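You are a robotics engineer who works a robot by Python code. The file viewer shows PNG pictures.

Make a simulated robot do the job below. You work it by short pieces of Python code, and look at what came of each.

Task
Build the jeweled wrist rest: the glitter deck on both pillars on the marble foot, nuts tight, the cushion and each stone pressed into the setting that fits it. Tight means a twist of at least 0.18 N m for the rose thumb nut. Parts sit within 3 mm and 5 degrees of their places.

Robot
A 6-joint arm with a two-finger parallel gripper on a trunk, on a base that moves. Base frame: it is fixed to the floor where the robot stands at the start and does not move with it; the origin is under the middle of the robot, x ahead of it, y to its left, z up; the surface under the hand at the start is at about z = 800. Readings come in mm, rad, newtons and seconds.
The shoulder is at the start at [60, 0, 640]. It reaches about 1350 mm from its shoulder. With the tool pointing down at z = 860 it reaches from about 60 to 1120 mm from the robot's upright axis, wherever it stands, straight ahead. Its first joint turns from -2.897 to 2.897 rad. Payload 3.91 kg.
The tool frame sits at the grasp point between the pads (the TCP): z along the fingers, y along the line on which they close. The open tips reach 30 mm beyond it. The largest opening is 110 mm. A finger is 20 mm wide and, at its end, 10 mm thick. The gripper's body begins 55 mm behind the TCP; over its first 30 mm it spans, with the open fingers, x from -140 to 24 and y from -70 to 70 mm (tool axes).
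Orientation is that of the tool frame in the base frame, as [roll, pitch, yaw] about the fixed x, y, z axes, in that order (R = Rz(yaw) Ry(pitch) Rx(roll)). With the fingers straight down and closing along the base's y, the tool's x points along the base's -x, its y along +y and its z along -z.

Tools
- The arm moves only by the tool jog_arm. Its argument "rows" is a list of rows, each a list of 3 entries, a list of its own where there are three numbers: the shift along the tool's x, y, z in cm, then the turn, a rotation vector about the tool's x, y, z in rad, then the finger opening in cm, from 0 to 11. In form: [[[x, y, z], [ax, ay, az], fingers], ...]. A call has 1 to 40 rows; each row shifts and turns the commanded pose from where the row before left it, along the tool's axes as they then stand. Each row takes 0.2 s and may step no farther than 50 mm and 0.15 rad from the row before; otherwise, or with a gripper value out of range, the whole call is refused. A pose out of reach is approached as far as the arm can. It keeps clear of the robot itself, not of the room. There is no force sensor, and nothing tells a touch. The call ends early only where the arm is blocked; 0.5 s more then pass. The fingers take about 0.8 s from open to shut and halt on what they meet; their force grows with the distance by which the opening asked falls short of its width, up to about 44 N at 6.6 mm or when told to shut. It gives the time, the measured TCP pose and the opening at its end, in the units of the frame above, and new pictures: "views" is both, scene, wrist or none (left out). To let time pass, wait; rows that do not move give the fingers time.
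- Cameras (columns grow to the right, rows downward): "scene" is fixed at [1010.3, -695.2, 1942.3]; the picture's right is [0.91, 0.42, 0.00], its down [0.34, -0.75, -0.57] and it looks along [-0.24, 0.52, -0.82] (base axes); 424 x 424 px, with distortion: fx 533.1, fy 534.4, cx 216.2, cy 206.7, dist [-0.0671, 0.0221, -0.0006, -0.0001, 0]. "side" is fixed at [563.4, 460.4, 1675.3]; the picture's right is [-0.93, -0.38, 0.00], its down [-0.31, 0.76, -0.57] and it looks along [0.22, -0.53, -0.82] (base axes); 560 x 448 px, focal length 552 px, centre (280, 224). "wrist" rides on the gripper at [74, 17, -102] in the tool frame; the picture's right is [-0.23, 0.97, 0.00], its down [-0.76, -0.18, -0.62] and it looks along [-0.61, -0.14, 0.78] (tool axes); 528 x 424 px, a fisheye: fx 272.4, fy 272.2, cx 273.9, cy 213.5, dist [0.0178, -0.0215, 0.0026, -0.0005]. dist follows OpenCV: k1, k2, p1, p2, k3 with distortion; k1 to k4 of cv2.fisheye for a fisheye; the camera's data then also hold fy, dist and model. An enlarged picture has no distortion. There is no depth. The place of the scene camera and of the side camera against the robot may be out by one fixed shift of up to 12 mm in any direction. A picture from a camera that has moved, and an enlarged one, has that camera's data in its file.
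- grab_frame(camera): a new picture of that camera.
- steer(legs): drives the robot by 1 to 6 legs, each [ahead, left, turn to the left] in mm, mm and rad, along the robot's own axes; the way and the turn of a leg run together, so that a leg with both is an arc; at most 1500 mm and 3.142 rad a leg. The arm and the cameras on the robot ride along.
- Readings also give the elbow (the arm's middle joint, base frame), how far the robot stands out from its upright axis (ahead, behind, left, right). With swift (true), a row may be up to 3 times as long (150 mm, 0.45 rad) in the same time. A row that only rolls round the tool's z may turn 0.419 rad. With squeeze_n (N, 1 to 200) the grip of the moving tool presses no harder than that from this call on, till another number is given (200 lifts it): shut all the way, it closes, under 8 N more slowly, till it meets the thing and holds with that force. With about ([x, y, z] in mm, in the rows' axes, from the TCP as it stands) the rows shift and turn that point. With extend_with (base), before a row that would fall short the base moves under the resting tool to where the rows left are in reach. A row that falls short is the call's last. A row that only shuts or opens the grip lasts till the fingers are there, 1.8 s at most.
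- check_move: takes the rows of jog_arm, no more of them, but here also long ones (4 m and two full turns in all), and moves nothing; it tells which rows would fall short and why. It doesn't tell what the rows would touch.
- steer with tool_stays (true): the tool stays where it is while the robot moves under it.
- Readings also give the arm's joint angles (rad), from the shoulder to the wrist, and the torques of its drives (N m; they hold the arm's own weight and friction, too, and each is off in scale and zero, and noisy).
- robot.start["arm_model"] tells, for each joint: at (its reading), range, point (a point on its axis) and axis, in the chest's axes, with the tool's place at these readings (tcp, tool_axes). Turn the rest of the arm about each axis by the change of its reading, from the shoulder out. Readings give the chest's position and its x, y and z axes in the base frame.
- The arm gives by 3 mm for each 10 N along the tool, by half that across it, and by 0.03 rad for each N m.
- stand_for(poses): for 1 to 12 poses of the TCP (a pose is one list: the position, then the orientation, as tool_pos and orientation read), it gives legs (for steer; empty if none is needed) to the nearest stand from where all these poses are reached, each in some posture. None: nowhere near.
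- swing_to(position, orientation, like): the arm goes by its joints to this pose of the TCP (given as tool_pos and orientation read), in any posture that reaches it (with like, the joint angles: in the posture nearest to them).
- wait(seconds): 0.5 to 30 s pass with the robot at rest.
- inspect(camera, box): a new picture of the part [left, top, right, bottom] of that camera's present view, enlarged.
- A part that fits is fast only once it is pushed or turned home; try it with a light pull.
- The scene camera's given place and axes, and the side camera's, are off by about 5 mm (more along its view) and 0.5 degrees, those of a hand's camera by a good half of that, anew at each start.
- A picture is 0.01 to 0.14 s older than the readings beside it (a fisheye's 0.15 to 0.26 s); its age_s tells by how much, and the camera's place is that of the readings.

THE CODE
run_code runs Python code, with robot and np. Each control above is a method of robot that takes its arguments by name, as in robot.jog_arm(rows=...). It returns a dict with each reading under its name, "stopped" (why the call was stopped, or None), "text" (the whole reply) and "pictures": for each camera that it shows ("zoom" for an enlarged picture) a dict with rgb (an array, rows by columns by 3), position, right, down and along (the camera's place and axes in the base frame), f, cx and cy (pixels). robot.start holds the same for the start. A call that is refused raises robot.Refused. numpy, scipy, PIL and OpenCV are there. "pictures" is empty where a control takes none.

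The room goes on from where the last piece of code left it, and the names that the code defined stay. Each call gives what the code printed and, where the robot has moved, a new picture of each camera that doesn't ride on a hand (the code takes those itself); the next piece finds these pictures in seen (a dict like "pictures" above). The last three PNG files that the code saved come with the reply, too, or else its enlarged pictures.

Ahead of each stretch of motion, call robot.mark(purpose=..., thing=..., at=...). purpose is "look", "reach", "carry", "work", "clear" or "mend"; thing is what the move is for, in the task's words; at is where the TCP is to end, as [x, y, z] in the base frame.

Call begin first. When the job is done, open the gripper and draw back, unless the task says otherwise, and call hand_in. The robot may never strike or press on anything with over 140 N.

Request:
begin()

```text
The code runs in /workdir/runs/start0.
t: 0.0
tool_pos: [642.2, -142.6, 1159.4]
orientation: [3.138, 0.001, 3.139]
grip_width: 110.0
joint angles: [0.241, 0.028, 0.0, 1.377, 0.002, 1.733, -0.241]
joint torques: [-0.19, -17.61, -2.17, -34.05, -0.22, -0.38, -0.27]
elbow: [121.0, -15.5, 1230.6]
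robot x, y, heading: [-1.8, 2.4, 0.004]
stands out: [784.0, 305.0, 305.0, 305.0]
chest position: [60.8, 0.2, 639.2]
chest axes: [[1.0, 0.0, -0.003], [0.0, 1.0, 0.0005], [0.003, -0.0005, 1.0]]
at 0 s; pictures: scene, side
```

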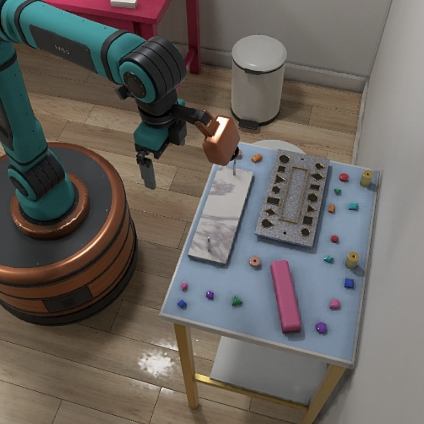

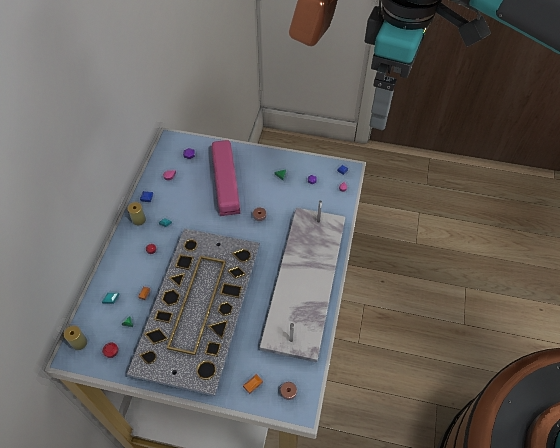

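```python
print(robot.start.keys())
for k,v in robot.start.items():
    if k!='pictures': print(k, v)
for k,p in robot.start['pictures'].items():
    print(k,{a:(b if a!='rgb' else b.shape) for a,b in p.items()})
r=robot.inspect(camera='side',box=[40,110,380,440])
print(r['text'])
r2=robot.inspect(camera='scene',box=[150,130,400,380])
print(r2['text'])
print({a:(b if a!='rgb' else b.shape) for a,b in r2['pictures']['zoom'].items()})
```

```text
dict_keys(['stopped', 'text', 't', 'tool_pos', 'orientation', 'grip_width', 'joint angles', 'joint torques', 'elbow', 'robot x, y, heading', 'stands out', 'chest position', 'chest axes', 'pictures', 'arm_model'])
stopped None
text t: 0.0
tool_pos: [642.2, -142.6, 1159.4]
orientation: [3.138, 0.001, 3.139]
grip_width: 110.0
joint angles: [0.241, 0.028, 0.0, 1.377, 0.002, 1.733, -0.241]
joint torques: [-0.19, -17.61, -2.17, -34.05, -0.22, -0.38, -0.27]
elbow: [121.0, -15.5, 1230.6]
robot x, y, heading: [-1.8, 2.4, 0.004]
stands out: [784.0, 305.0, 305.0, 305.0]
chest position: [60.8, 0.2, 639.2]
chest axes: [[1.0, 0.0, -0.003], [0.0, 1.0, 0.0005], [0.003, -0.0005, 1.0]]
t 0.0
tool_pos [642.2, -142.6, 1159.4]
orientation [3.138, 0.001, 3.139]
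grip_width 110.0
joint angles [0.241, 0.028, 0.0, 1.377, 0.002, 1.733, -0.241]
joint torques [-0.19, -17.61, -2.17, -34.05, -0.22, -0.38, -0.27]
elbow [121.0, -15.5, 1230.6]
robot x, y, heading [-1.8, 2.4, 0.004]
stands out [784.0, 305.0, 305.0, 305.0]
chest position [60.8, 0.2, 639.2]
chest axes [[1.0, 0.0, -0.003], [0.0, 1.0, 0.0005], [0.003, -0.0005, 1.0]]
arm_model {'at': [0.2412, 0.02775, 0.0, 1.37706, 0.00157, 1.73276, -0.24155], 'range': [[-2.86234, 2.86234], [-1.46608, 2.05949], [0.0, 0.0], [0.03491, 2.56563], [-2.86234, 2.86234], [-2.00713, 2.00713], [-3.00197, 3.00197]], 'point': [[-1.5, 0.3, -149.3], [-2.0, 0.3, 0.7], [2.3, -0.8, 178.5], [57.1, -14.3, 592.2], [217.2, -53.7, 667.2], [573.3, -141.3, 729.8], [573.9, -141.3, 659.8]], 'axis': [[0.003, -0.0005, -1.0], [0.2388, 0.9711, 0.0002], [0.0, 0.0, 0.0], [0.2388, 0.9711, 0.0002], [0.9572, -0.2355, 0.1683], [0.2386, 0.9711, 0.0017], [0.0074, 0.0, -1.0]], 'slides': [False, False, False, False, False, False, False], 'tcp': [574.9, -141.3, 524.8], 'tool_axes': [[-1.0, -0.0007, -0.0074], [-0.0007, 1.0, 0.0], [0.0074, 0.0, -1.0]]}
scene {'position': array([1010.3, -695.2, 1942.3]), 'right': array([0.9095, 0.4156, 0.    ]), 'down': array([ 0.3418, -0.748 , -0.5688]), 'along': array([-0.2364,  0.5174, -0.8225]), 'f': 533.1, 'cx': 216.2, 'cy': 206.7, 'fy': 534.4, 'dist': array([-0.0671,  0.0221, -0.0006, -0.0001,  0.    ]), 'model': 'radial', 'age_s': 0.113, 'rgb': (424, 424, 3)}
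wrist {'position': array([ 568. , -126.3, 1261.2]), 'right': array([0.2259, 0.9742, 0.0016]), 'down': array([ 0.7625, -0.1778,  0.6221]), 'along': array([ 0.6063, -0.1393, -0.7829]), 'f': 272.4, 'cx': 273.9, 'cy': 213.5, 'fy': 272.2, 'dist': array([ 0.0178, -0.0215,  0.0026, -0.0005]), 'model': 'fisheye', 'age_s': 0.184, 'rgb': (424, 528, 3)}
side {'position': array([ 563.4,  460.4, 1675.3]), 'right': array([-0.9263, -0.3769,  0.    ]), 'down': array([-0.3085,  0.7583, -0.5743]), 'along': array([ 0.2164, -0.5319, -0.8187]), 'f': 551.8, 'cx': 280.0, 'cy': 224.0, 'age_s': 0.096, 'rgb': (448, 560, 3)}
1.36 times; it has an f, cx and cy of its own
1.67 times; it has an f, cx and cy of its own
{'position': array([1010.3, -695.2, 1942.3]), 'right': array([0.9095, 0.4156, 0.    ]), 'down': array([ 0.3418, -0.748 , -0.5688]), 'along': array([-0.2364,  0.5174, -0.8225]), 'f': 892.3, 'cx': 111.7, 'cy': 129.6, 'age_s': 0.113, 'rgb': (424, 424, 3)}
at 0 s; pictures: 002_zoom.png, 003_zoom.png
```

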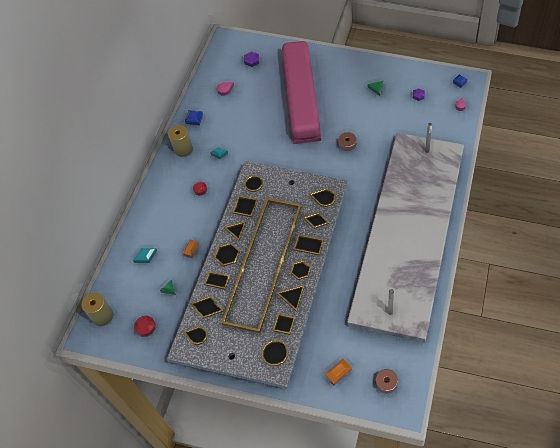

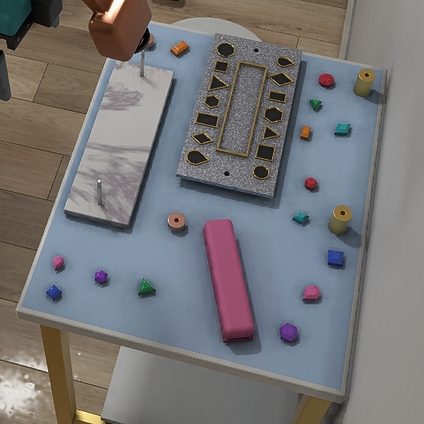

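```python
from PIL import Image, ImageDraw
import cv2, os, json
print(os.getcwd(), os.listdir('.'))
Z={}
def zoom(cam,box,name=None):
    r=robot.inspect(camera=cam,box=[int(b) for b in box])
    p=r['pictures']['zoom']
    if name: Z[name]=p
    return p
def save(p,name,s=1):
    a=p['rgb'] if isinstance(p,dict) else p
    im=Image.fromarray(a.astype(np.uint8))
    if s!=1: im=im.resize((int(im.width*s),int(im.height*s)),Image.BICUBIC)
    im.save(name)
save(zoom('side',[115,215,295,405],'sd_deck'),'a.png',2)
save(zoom('side',[240,180,380,410],'sd_foot'),'b.png',2)
save(zoom('scene',[245,145,345,255],'sc_deck'),'c.png',2)
for k in Z: print(k,Z[k]['rgb'].shape,Z[k]['f'],Z[k]['cx'],Z[k]['cy'])
```

```text
/workdir/runs/start0 ['now.json', '.link', '.new', '.mark', '.shown', 'printed.txt', 'pics']
sd_deck (448, 560, 3) 1301.2 456.8 21.2
sd_foot (448, 560, 3) 1074.9 221.6 85.7
sc_deck (424, 424, 3) 2050.9 -92.4 237.6
at 0 s; pictures: a.png, b.png, c.png
```

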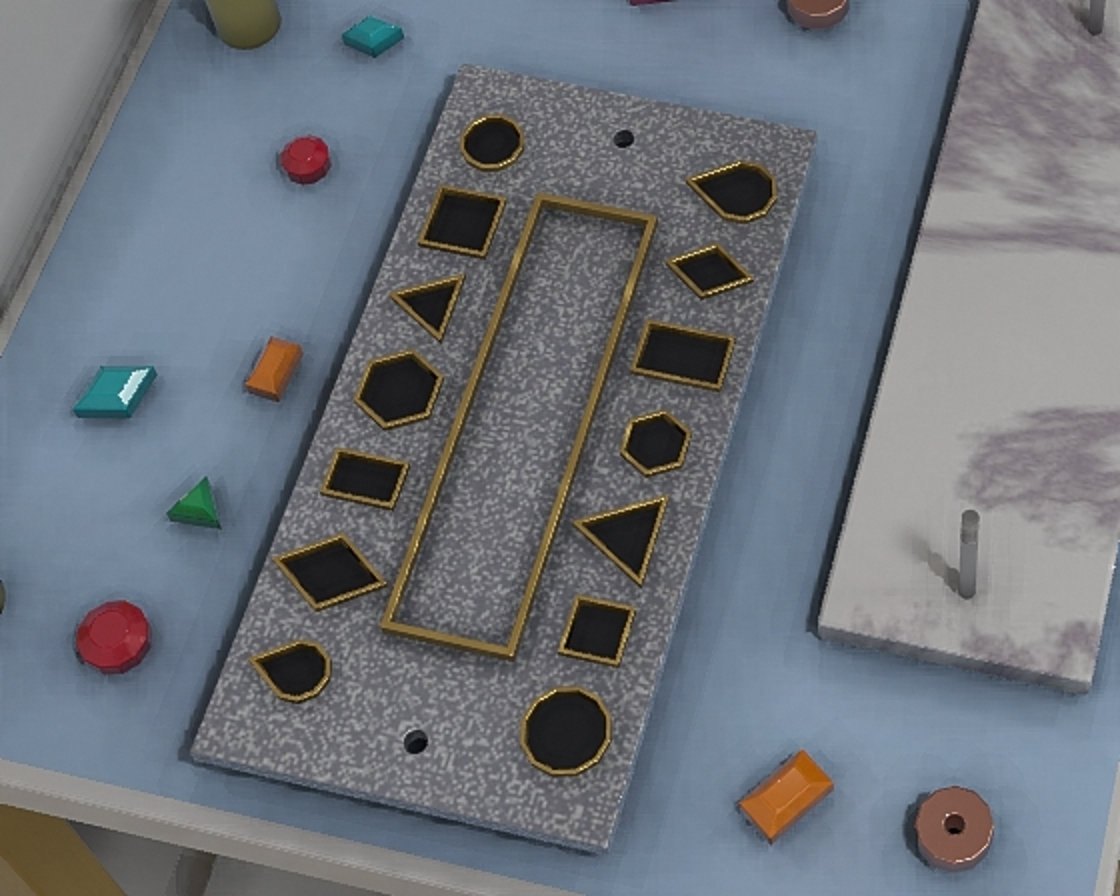

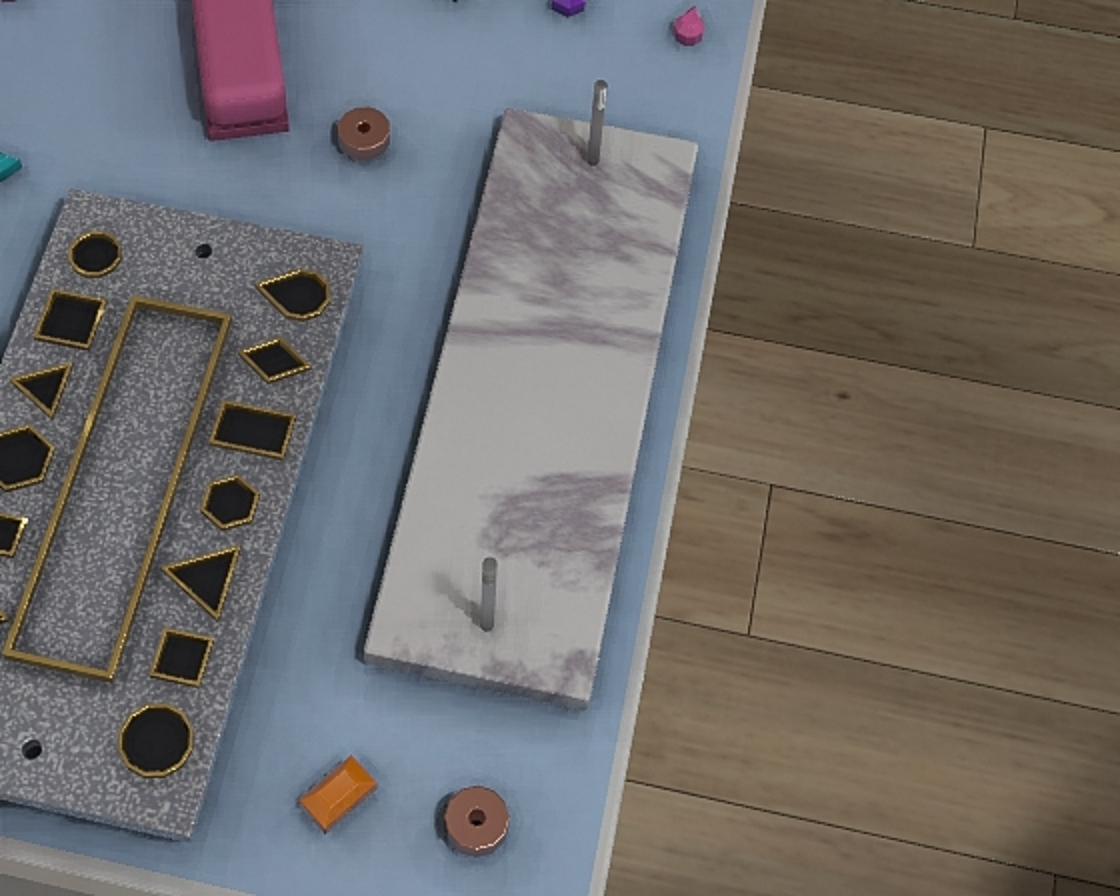

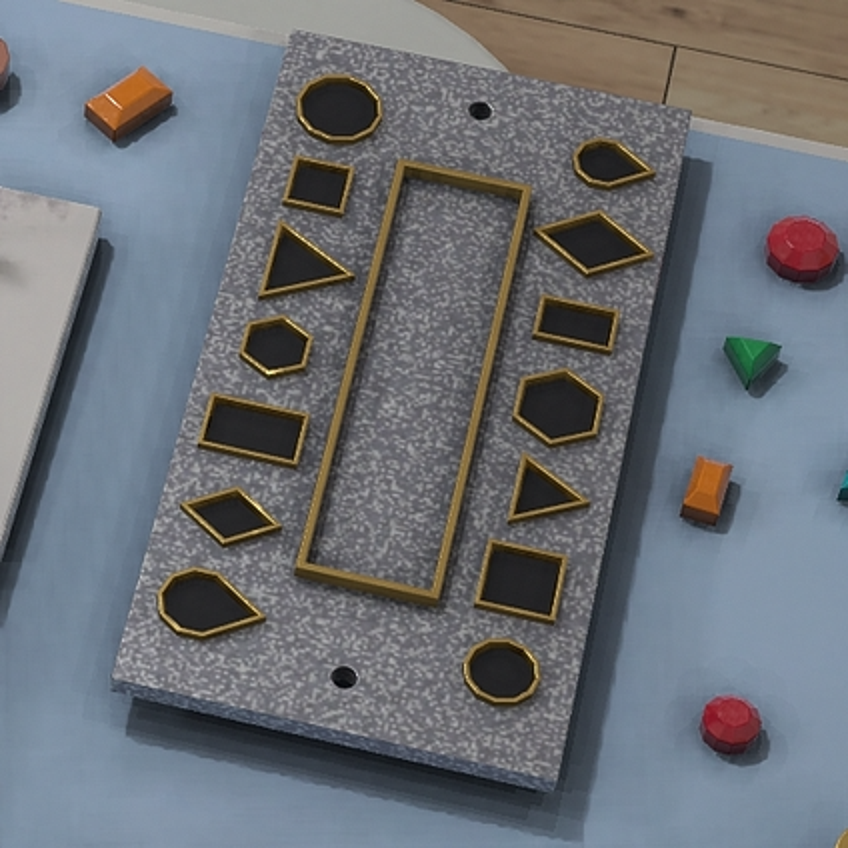

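```python
save(zoom('scene',[250,200,320,270],'sc_deck_near'),'a.png',2)
save(zoom('side',[120,330,240,420],'sd_deck_near'),'b.png',2)
save(zoom('scene',[240,245,330,340],'sc_cush'),'c.png',2)
```

```text
at 0 s; pictures: a.png, b.png, c.png
```

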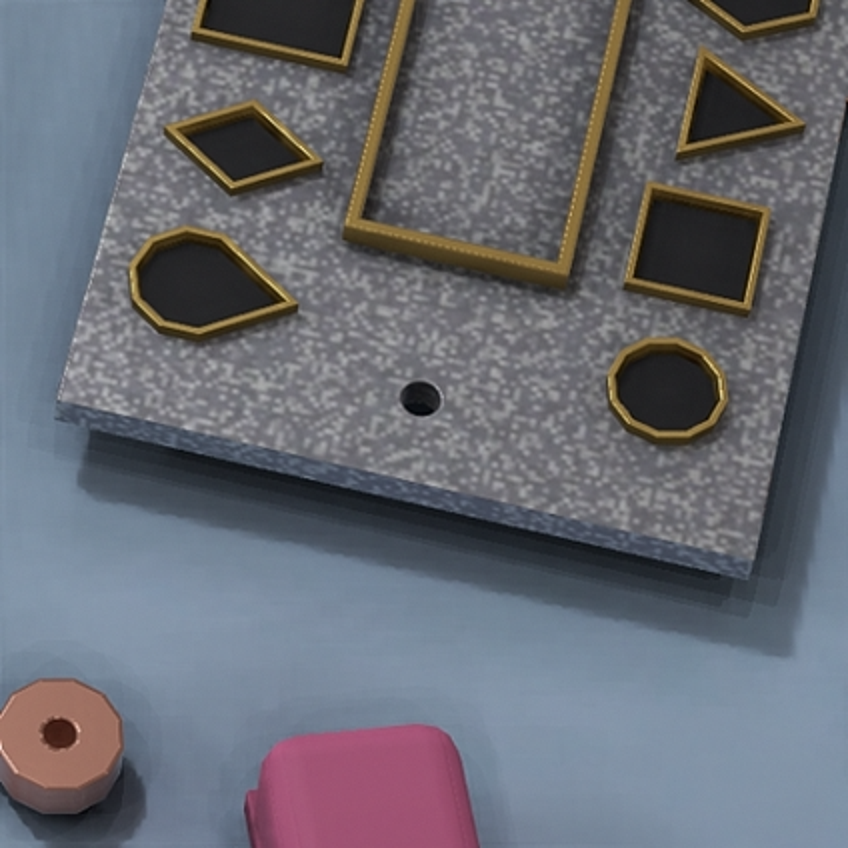

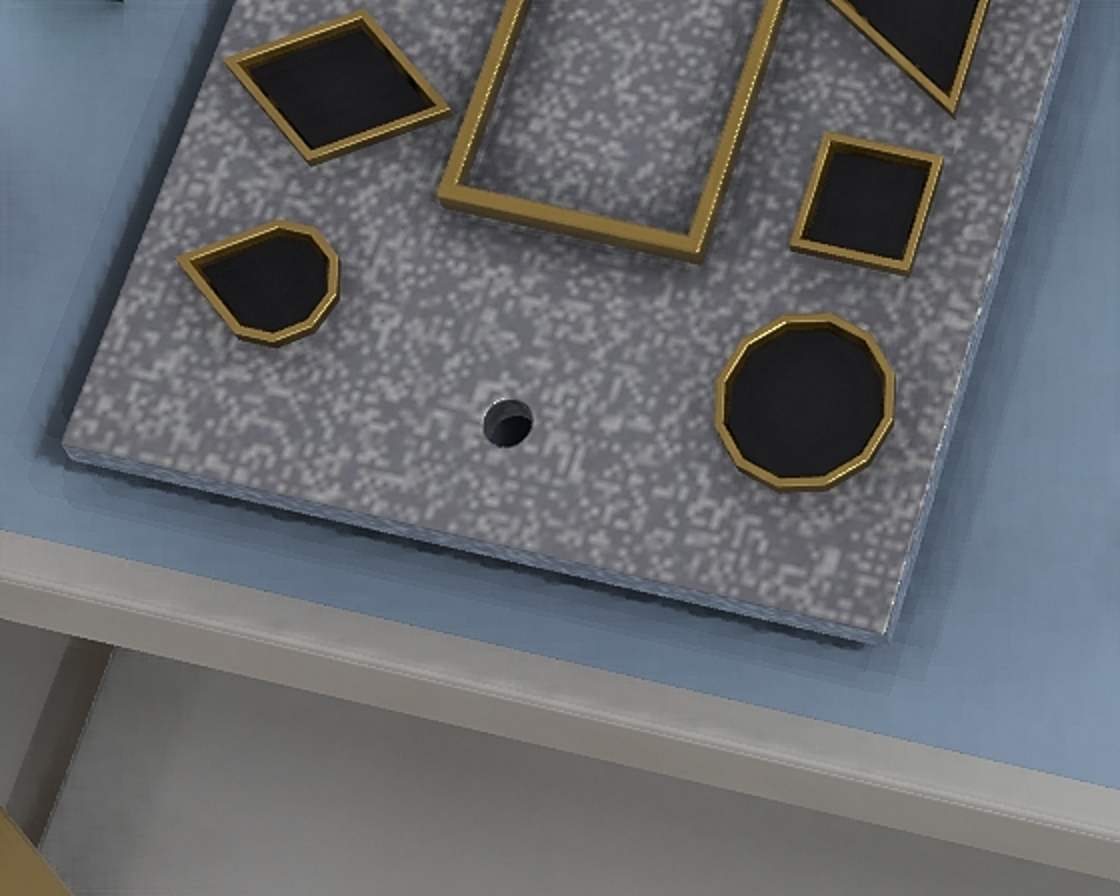

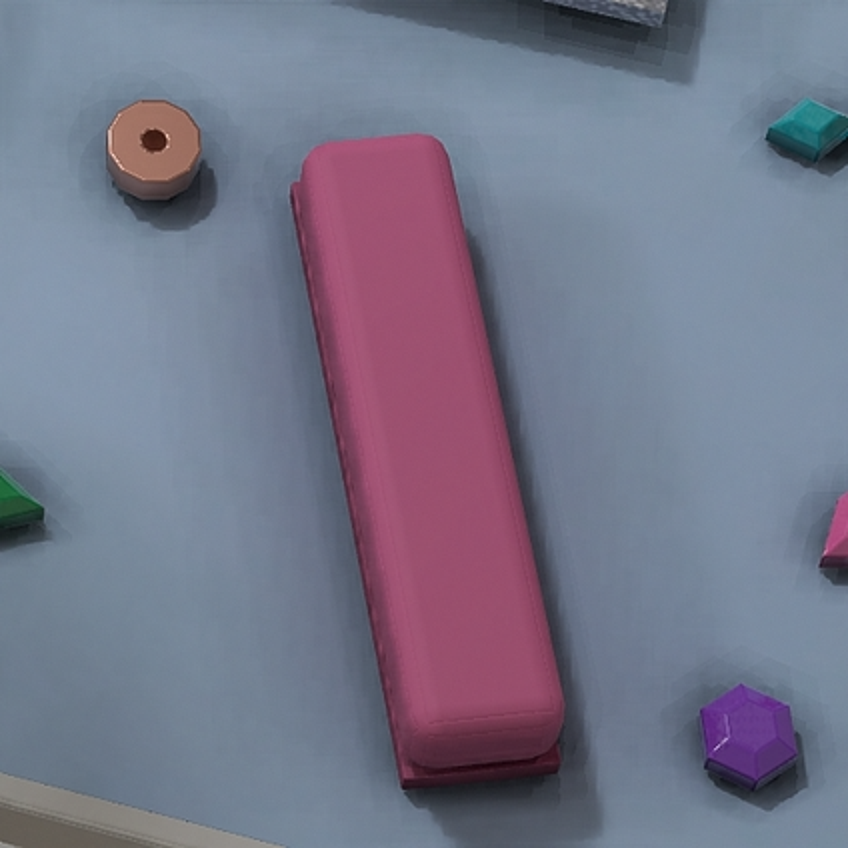

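```python
save(zoom('scene',[325,160,395,230],'sc_p1'),'a.png',2)
save(zoom('scene',[180,205,250,275],'sc_foot_near'),'b.png',2)
r=robot.grab_frame(camera='wrist'); W0=r['pictures']['wrist']; save(W0,'c.png',2)
print({a:(b if a!='rgb' else b.shape) for a,b in W0.items()})
print(open('now.json').read()[:1500]); print(os.listdir('pics'))
```

```text
{'position': array([ 568. , -126.3, 1261.2]), 'right': array([0.2259, 0.9742, 0.0016]), 'down': array([ 0.7625, -0.1778,  0.6221]), 'along': array([ 0.6063, -0.1393, -0.7829]), 'f': 272.4, 'cx': 273.9, 'cy': 213.5, 'fy': 272.2, 'dist': array([ 0.0178, -0.0215,  0.0026, -0.0005]), 'model': 'fisheye', 'age_s': 0.184, 'rgb': (424, 528, 3)}
{"scene": "pics/001_scene", "side": "pics/001_side"}
['011_zoom.png', '001_scene.png', '007_zoom.json', '004_zoom.png', '008_zoom.png', '000_scene.png', '003_zoom.json', '005_zoom.png', '002_zoom.json', '000_wrist.json', '000_scene.json', '011_zoom.json', '007_zoom.png', '001_side.png', '001_side.json', '010_zoom.json', '008_zoom.json', '009_zoom.png', '000_wrist.png', '012_wrist.json', '012_wrist.png', '006_zoom.json', '006_zoom.png', '004_zoom.json', '000_side.json', '010_zoom.png', '003_zoom.png', '009_zoom.json', '002_zoom.png', '005_zoom.json', '001_scene.json', '000_side.png']
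at 0 s; pictures: a.png, b.png, c.png
```

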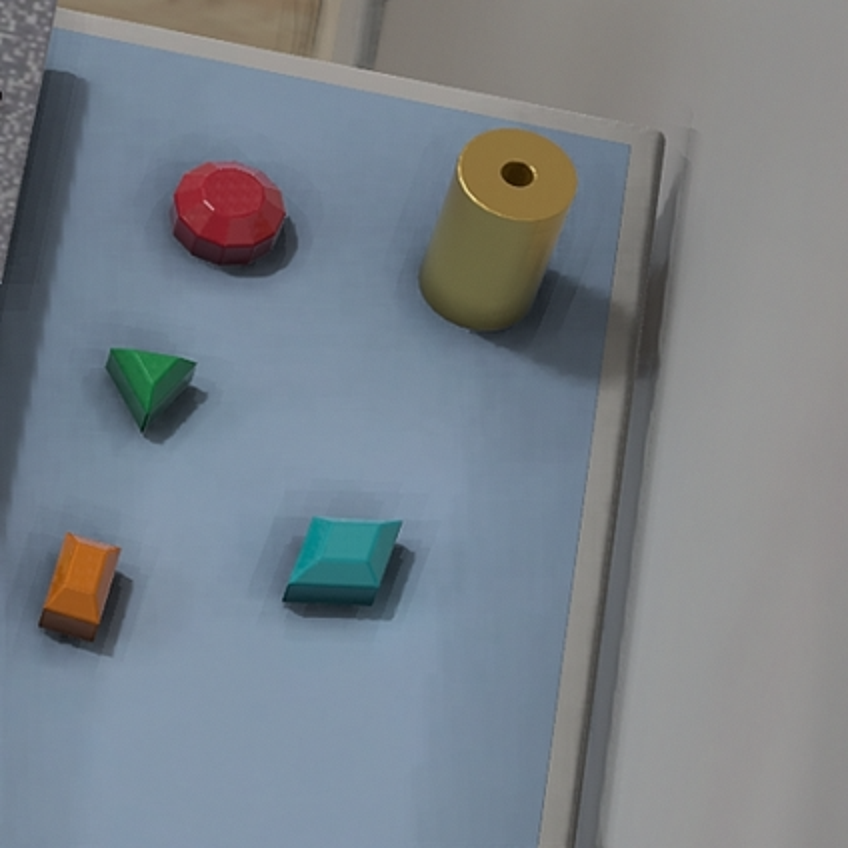

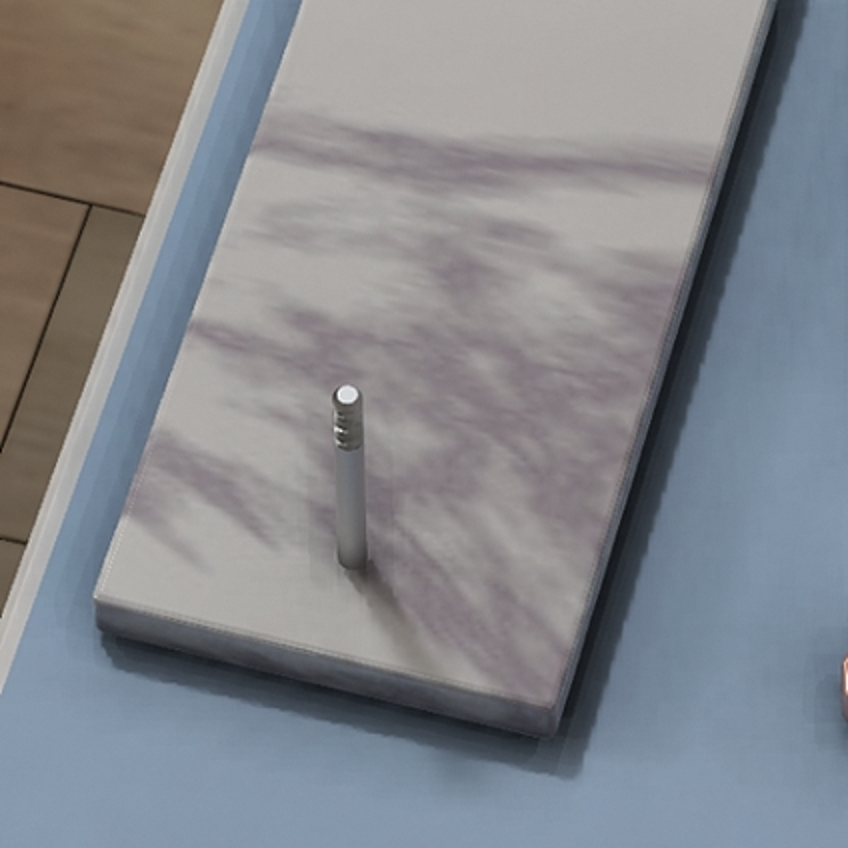

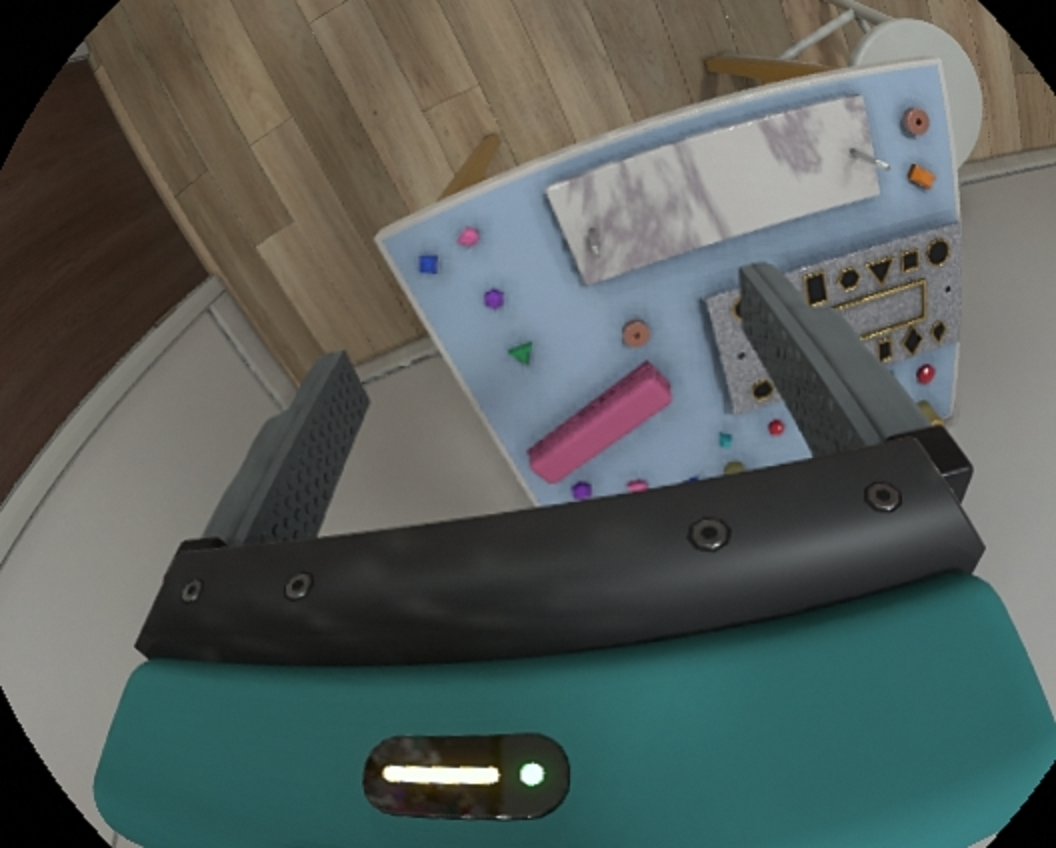

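```python
lib = r'''
import numpy as np, cv2
from PIL import Image, ImageDraw
from scipy.spatial.transform import Rotation as Rot
from scipy.optimize import least_squares
def Rcam(p):
    R=np.array([p['right'],p['down'],p['along']],float)
    U,_,V=np.linalg.svd(R); return U@V
def proj(p,X):
    X=np.atleast_2d(np.array(X,float))
    c=(X-np.array(p['position']))@Rcam(p).T
    x=c[:,0]/c[:,2]; y=c[:,1]/c[:,2]
    fy=p.get('fy',p['f']); m=p.get('model')
    if m=='radial':
        k1,k2,p1,p2,k3=p['dist']; r2=x*x+y*y; s=1+k1*r2+k2*r2**2+k3*r2**3
        x,y=x*s+2*p1*x*y+p2*(r2+2*x*x), y*s+p1*(r2+2*y*y)+2*p2*x*y
    elif m=='fisheye':
        rr=np.hypot(c[:,0],c[:,1])+1e-12; th=np.arctan2(rr,c[:,2]); k=p['dist']
        td=th*(1+k[0]*th**2+k[1]*th**4+k[2]*th**6+k[3]*th**8)
        x=c[:,0]/rr*td; y=c[:,1]/rr*td
    return np.stack([p['f']*x+p['cx'],fy*y+p['cy']],1)
def ray(p,uv):
    u,v=uv; fy=p.get('fy',p['f']); x=(u-p['cx'])/p['f']; y=(v-p['cy'])/fy; m=p.get('model')
    if m=='radial':
        q=cv2.undistortPoints(np.array([[[x,y]]],float),np.eye(3),np.array(p['dist']))[0,0]; d=np.array([q[0],q[1],1])
    elif m=='fisheye':
        td=np.hypot(x,y)+1e-12; th=td; k=p['dist']
        for i in range(30): th=td/(1+k[0]*th**2+k[1]*th**4+k[2]*th**6+k[3]*th**8)
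        d=np.array([x/td*np.sin(th),y/td*np.sin(th),np.cos(th)])
    else: d=np.array([x,y,1.])
    d=Rcam(p).T@d; return np.array(p['position'],float),d/np.linalg.norm(d)
def onz(p,uv,z):
    o,d=ray(p,uv); return o+d*(z-o[2])/d[2]
def tri(*obs):
    A=np.zeros((3,3)); b=np.zeros(3); rs=[ray(p,uv) for p,uv in obs]
    for o,d in rs:
        M=np.eye(3)-np.outer(d,d); A+=M; b+=M@o
    X=np.linalg.solve(A,b)
    return X,[float(np.linalg.norm((np.eye(3)-np.outer(d,d))@(X-o))) for o,d in rs]
def h(u,v,s=2): return ((u+.5)/s-.5,(v+.5)/s-.5)
'''
open('lib.py','w').write(lib); exec(lib)
np.set_printoptions(precision=2,suppress=True,linewidth=150)
for a,b in [((462,65),(555,776)),((817,131),(113,678)),((607,847),(292,31)),((193,752),(691,110)),((624,139),(343,677)),((416,741),(480,111)),((538,197),(440,593)),((657,217),(296,564)),((513,650),(400,161)),((382,621),(531,187))]:
    print(tri((Z['sd_deck'],h(*a)),(Z['sc_deck'],h(*b))))
print('foot')
for a,b in [((600,84),(347,394)),((506,109),(556,707)),((698,143),(94,597))]:
    print(tri((Z['sd_foot'],h(*a)),(Z['sc_foot_near'],h(*b))))
print('nut',tri((Z['sd_foot'],h(363,127)),(Z['sc_cush'],h(153,139))))
```

```text
(array([947.59,  -7.95, 835.71]), [2.1963867810196716, 2.1963867810194784])
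(array([807.45, -31.85, 835.29]), [3.147347013681897, 3.147347013682058])
(array([762.  , 247.26, 831.61]), [3.649216397617212, 3.649216397617132])
(array([902.87, 270.51, 832.23]), [3.1906931347851835, 3.1906931347850978])
(array([874.28,  -0.93, 835.04]), [2.5467777118756785, 2.5467777118754893])
(array([835.79, 239.34, 832.57]), [3.1090307074275474, 3.1090307074275914])
(array([891.57,  37.88, 840.5 ]), [3.2099438455173246, 3.2099438455171927])
(array([845.93,  29.13, 840.89]), [2.962923451692009, 2.9629234516917644])
(array([818.78, 200.96, 839.24]), [3.459688625212154, 3.4596886252119705])
(array([864.14, 208.49, 839.78]), [3.0220592754152706, 3.022059275415647])
foot
(array([ 725.44, -120.54,  891.26]), [2.8308460035424856, 2.8308460035423537])
(array([ 775.95, -134.66,  829.17]), [3.1965266980875824, 3.196526698087745])
(array([ 682.45, -150.12,  829.41]), [3.5409140842286564, 3.5409140842287834])
nut (array([836.  , -98.88, 828.65]), [2.3209437909839474, 2.3209437909836566])
at 0 s; pictures: none, as the robot has not moved
```

```python
save(zoom('wrist',[330,125,420,215],'w0_deck'),'a.png',2)
save(zoom('wrist',[400,30,490,150],'w0_far'),'b.png',2)
save(zoom('wrist',[190,80,340,200],'w0_near'),'c.png',2)
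for k in ['w0_deck','w0_far','w0_near']: print({a:(b if a!='rgb' else b.shape) for a,b in Z[k].items()})
```

```text
{'position': array([ 568. , -126.3, 1261.2]), 'right': array([0.23, 0.97, 0.  ]), 'down': array([ 0.76, -0.18,  0.62]), 'along': array([ 0.61, -0.14, -0.78]), 'f': 1294.6, 'cx': -270.4, 'cy': 501.7, 'age_s': 0.184, 'rgb': (528, 528, 3)}
{'position': array([ 568. , -126.3, 1261.2]), 'right': array([0.23, 0.97, 0.  ]), 'down': array([ 0.76, -0.18,  0.62]), 'along': array([ 0.61, -0.14, -0.78]), 'f': 614.2, 'cx': -295.1, 'cy': 684.8, 'age_s': 0.184, 'rgb': (528, 528, 3)}
{'position': array([ 568. , -126.3, 1261.2]), 'right': array([0.23, 0.97, 0.  ]), 'down': array([ 0.76, -0.18,  0.62]), 'along': array([ 0.61, -0.14, -0.78]), 'f': 858.4, 'cx': 296.9, 'cy': 521.8, 'age_s': 0.184, 'rgb': (528, 528, 3)}
at 0 s; pictures: a.png, b.png, c.png
```

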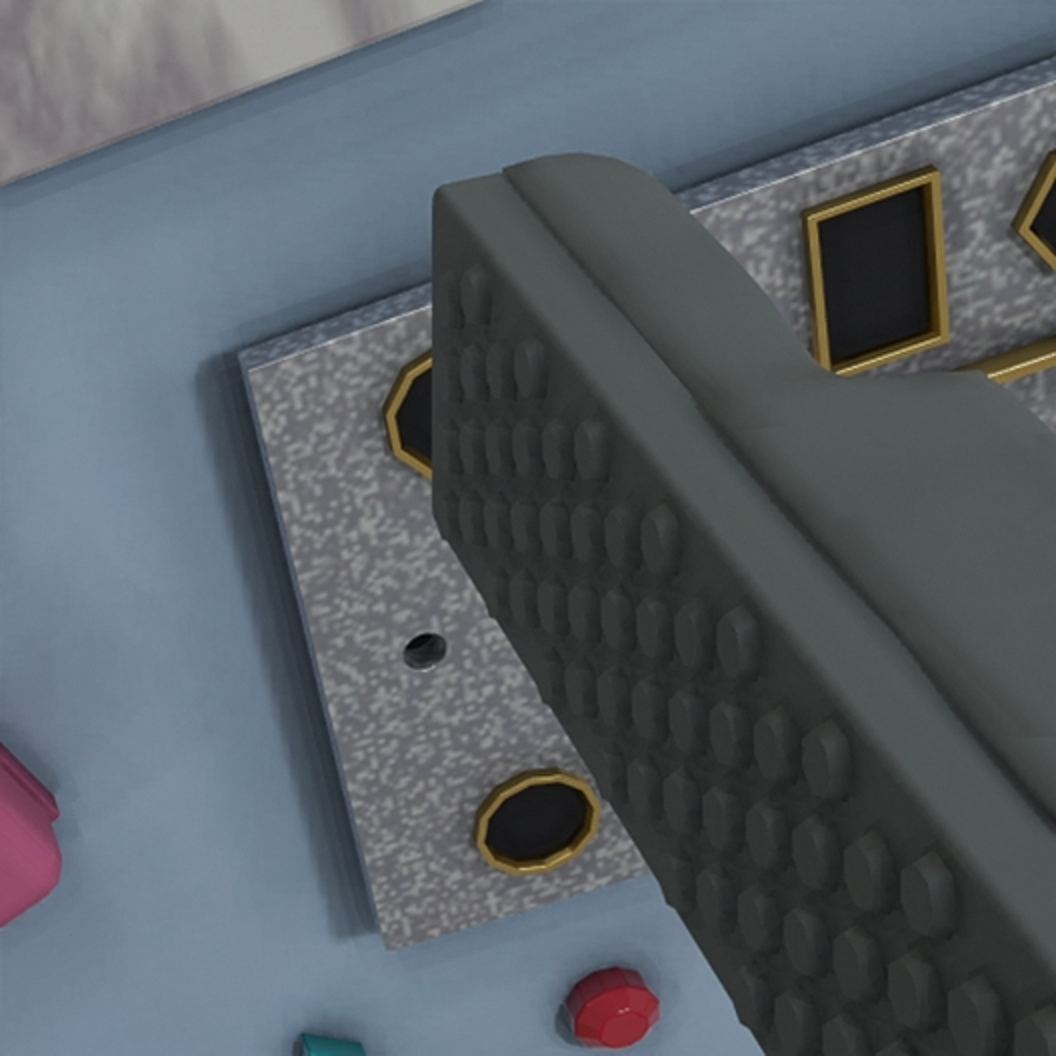

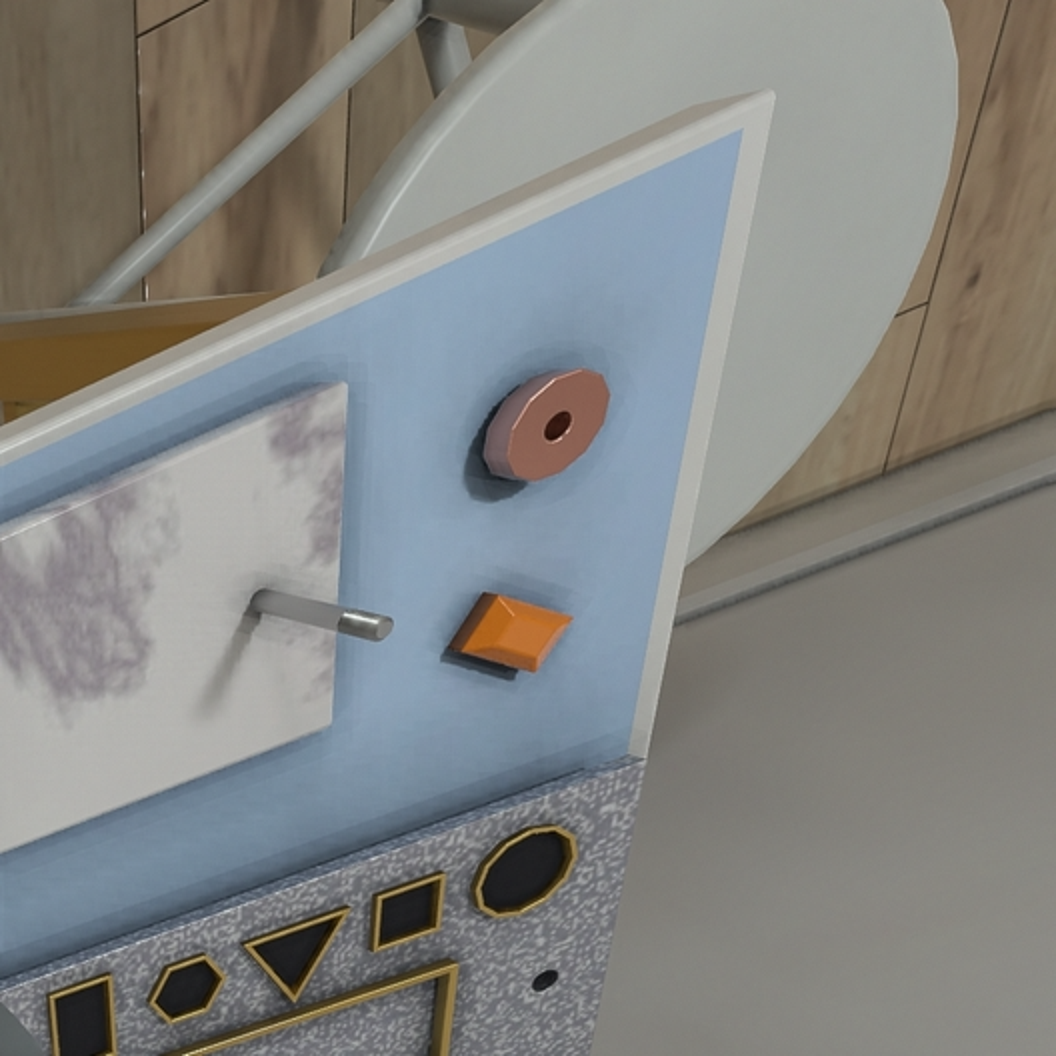

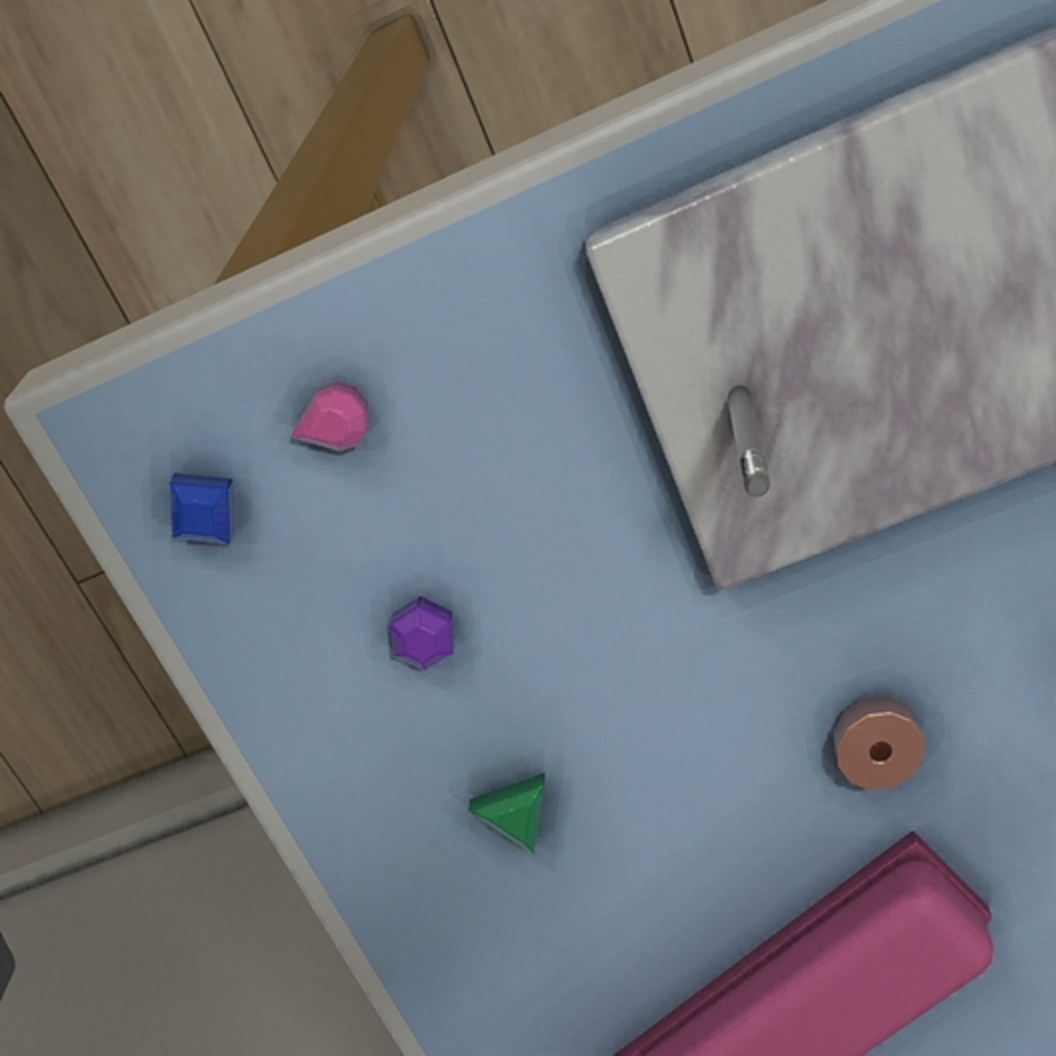

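```python
def h(u,v,s=2): return ((u+.5)/s,(v+.5)/s)
def gam(a,g=0.5): return (255*(a/255.)**g).astype(np.uint8)
save(gam(Z['sc_deck_near']['rgb'][150:350],0.45),'a.png',3)
save(zoom('side',[330,0,480,140],'sd_grip'),'b.png',2)
save(zoom('scene',[110,90,250,200],'sc_grip'),'c.png',2)
```

```text
at 0 s; pictures: a.png, b.png, c.png
```

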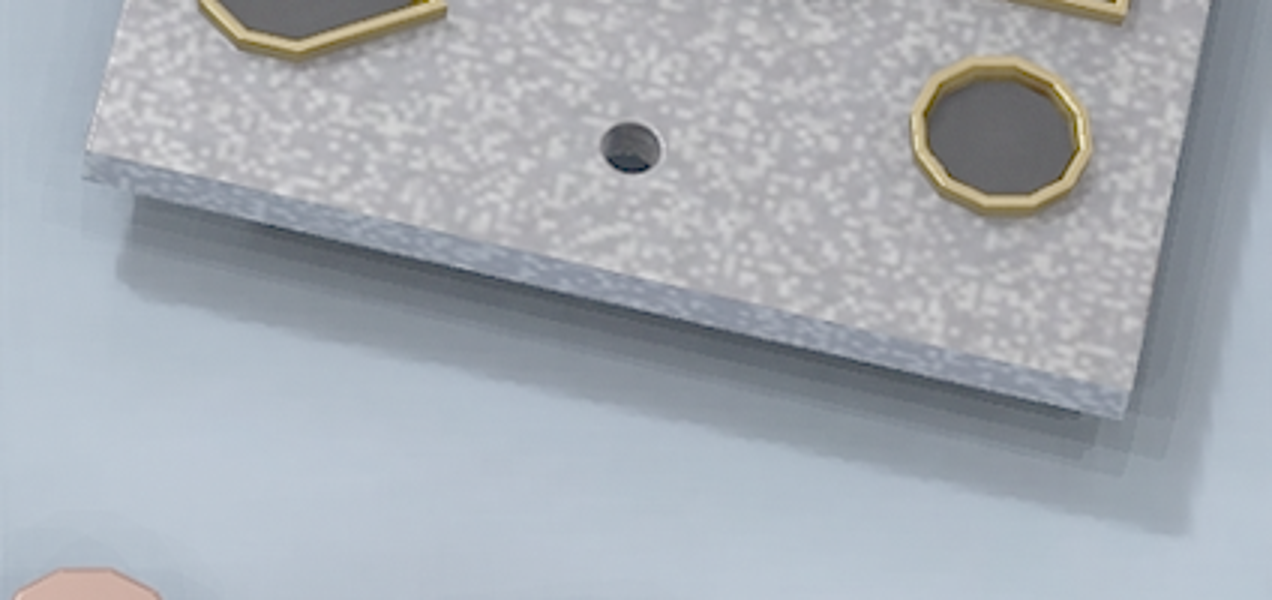

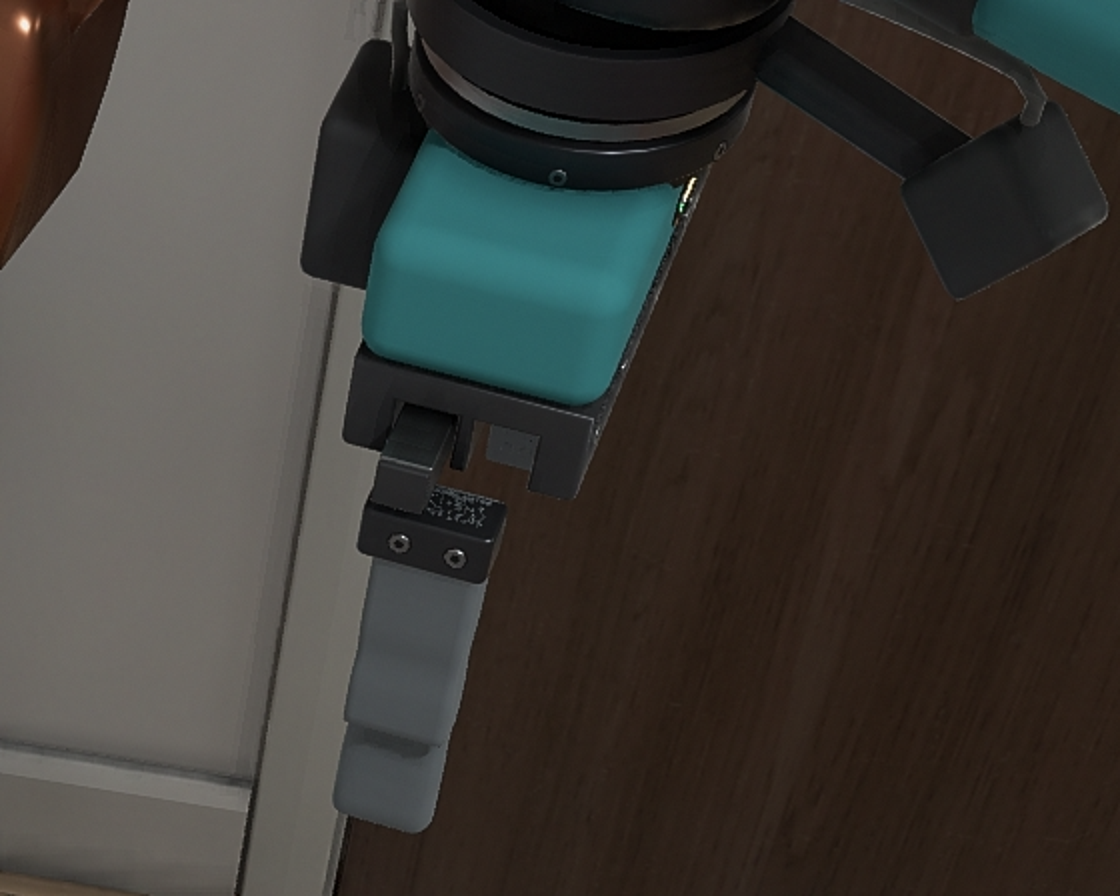

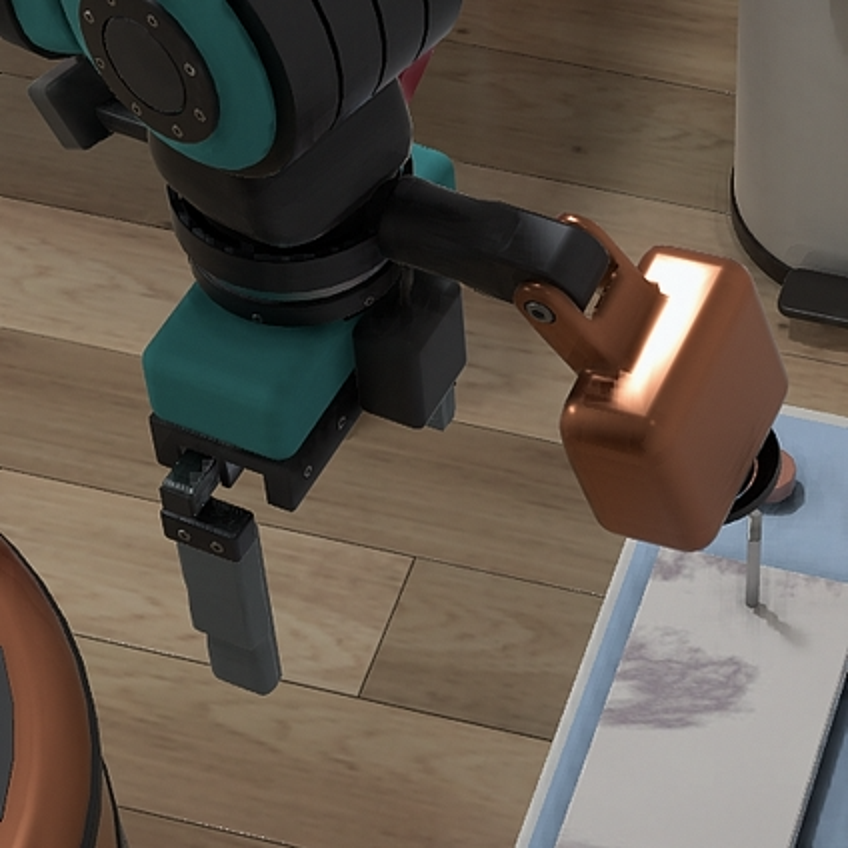

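```python
def tiles(lst,name,s=1,cols=2):
    ims=[Image.fromarray((p['rgb'] if isinstance(p,dict) else p).astype(np.uint8)) for p in lst]
    ims=[im.resize((int(im.width*s),int(im.height*s)),Image.BICUBIC) for im in ims]
    w=max(i.width for i in ims); hh=max(i.height for i in ims); rows=(len(ims)+cols-1)//cols
    o=Image.new('RGB',(w*cols,hh*rows))
    for k,i in enumerate(ims): o.paste(i,((k%cols)*w,(k//cols)*hh))
    o.save(name)
tiles([zoom('side',[140,115,233,190],'sd_c0'),zoom('side',[285,145,378,220],'sd_c1'),zoom('side',[35,310,128,385],'sd_c2'),zoom('side',[245,365,338,440],'sd_c3')],'a.png')
tiles([zoom('scene',[195,125,265,195],'sc_c0'),zoom('scene',[325,150,395,220],'sc_c1'),zoom('scene',[150,265,220,335],'sc_c2'),zoom('scene',[300,305,370,375],'sc_c3')],'b.png')
```

```text
at 0 s; pictures: a.png, b.png
```

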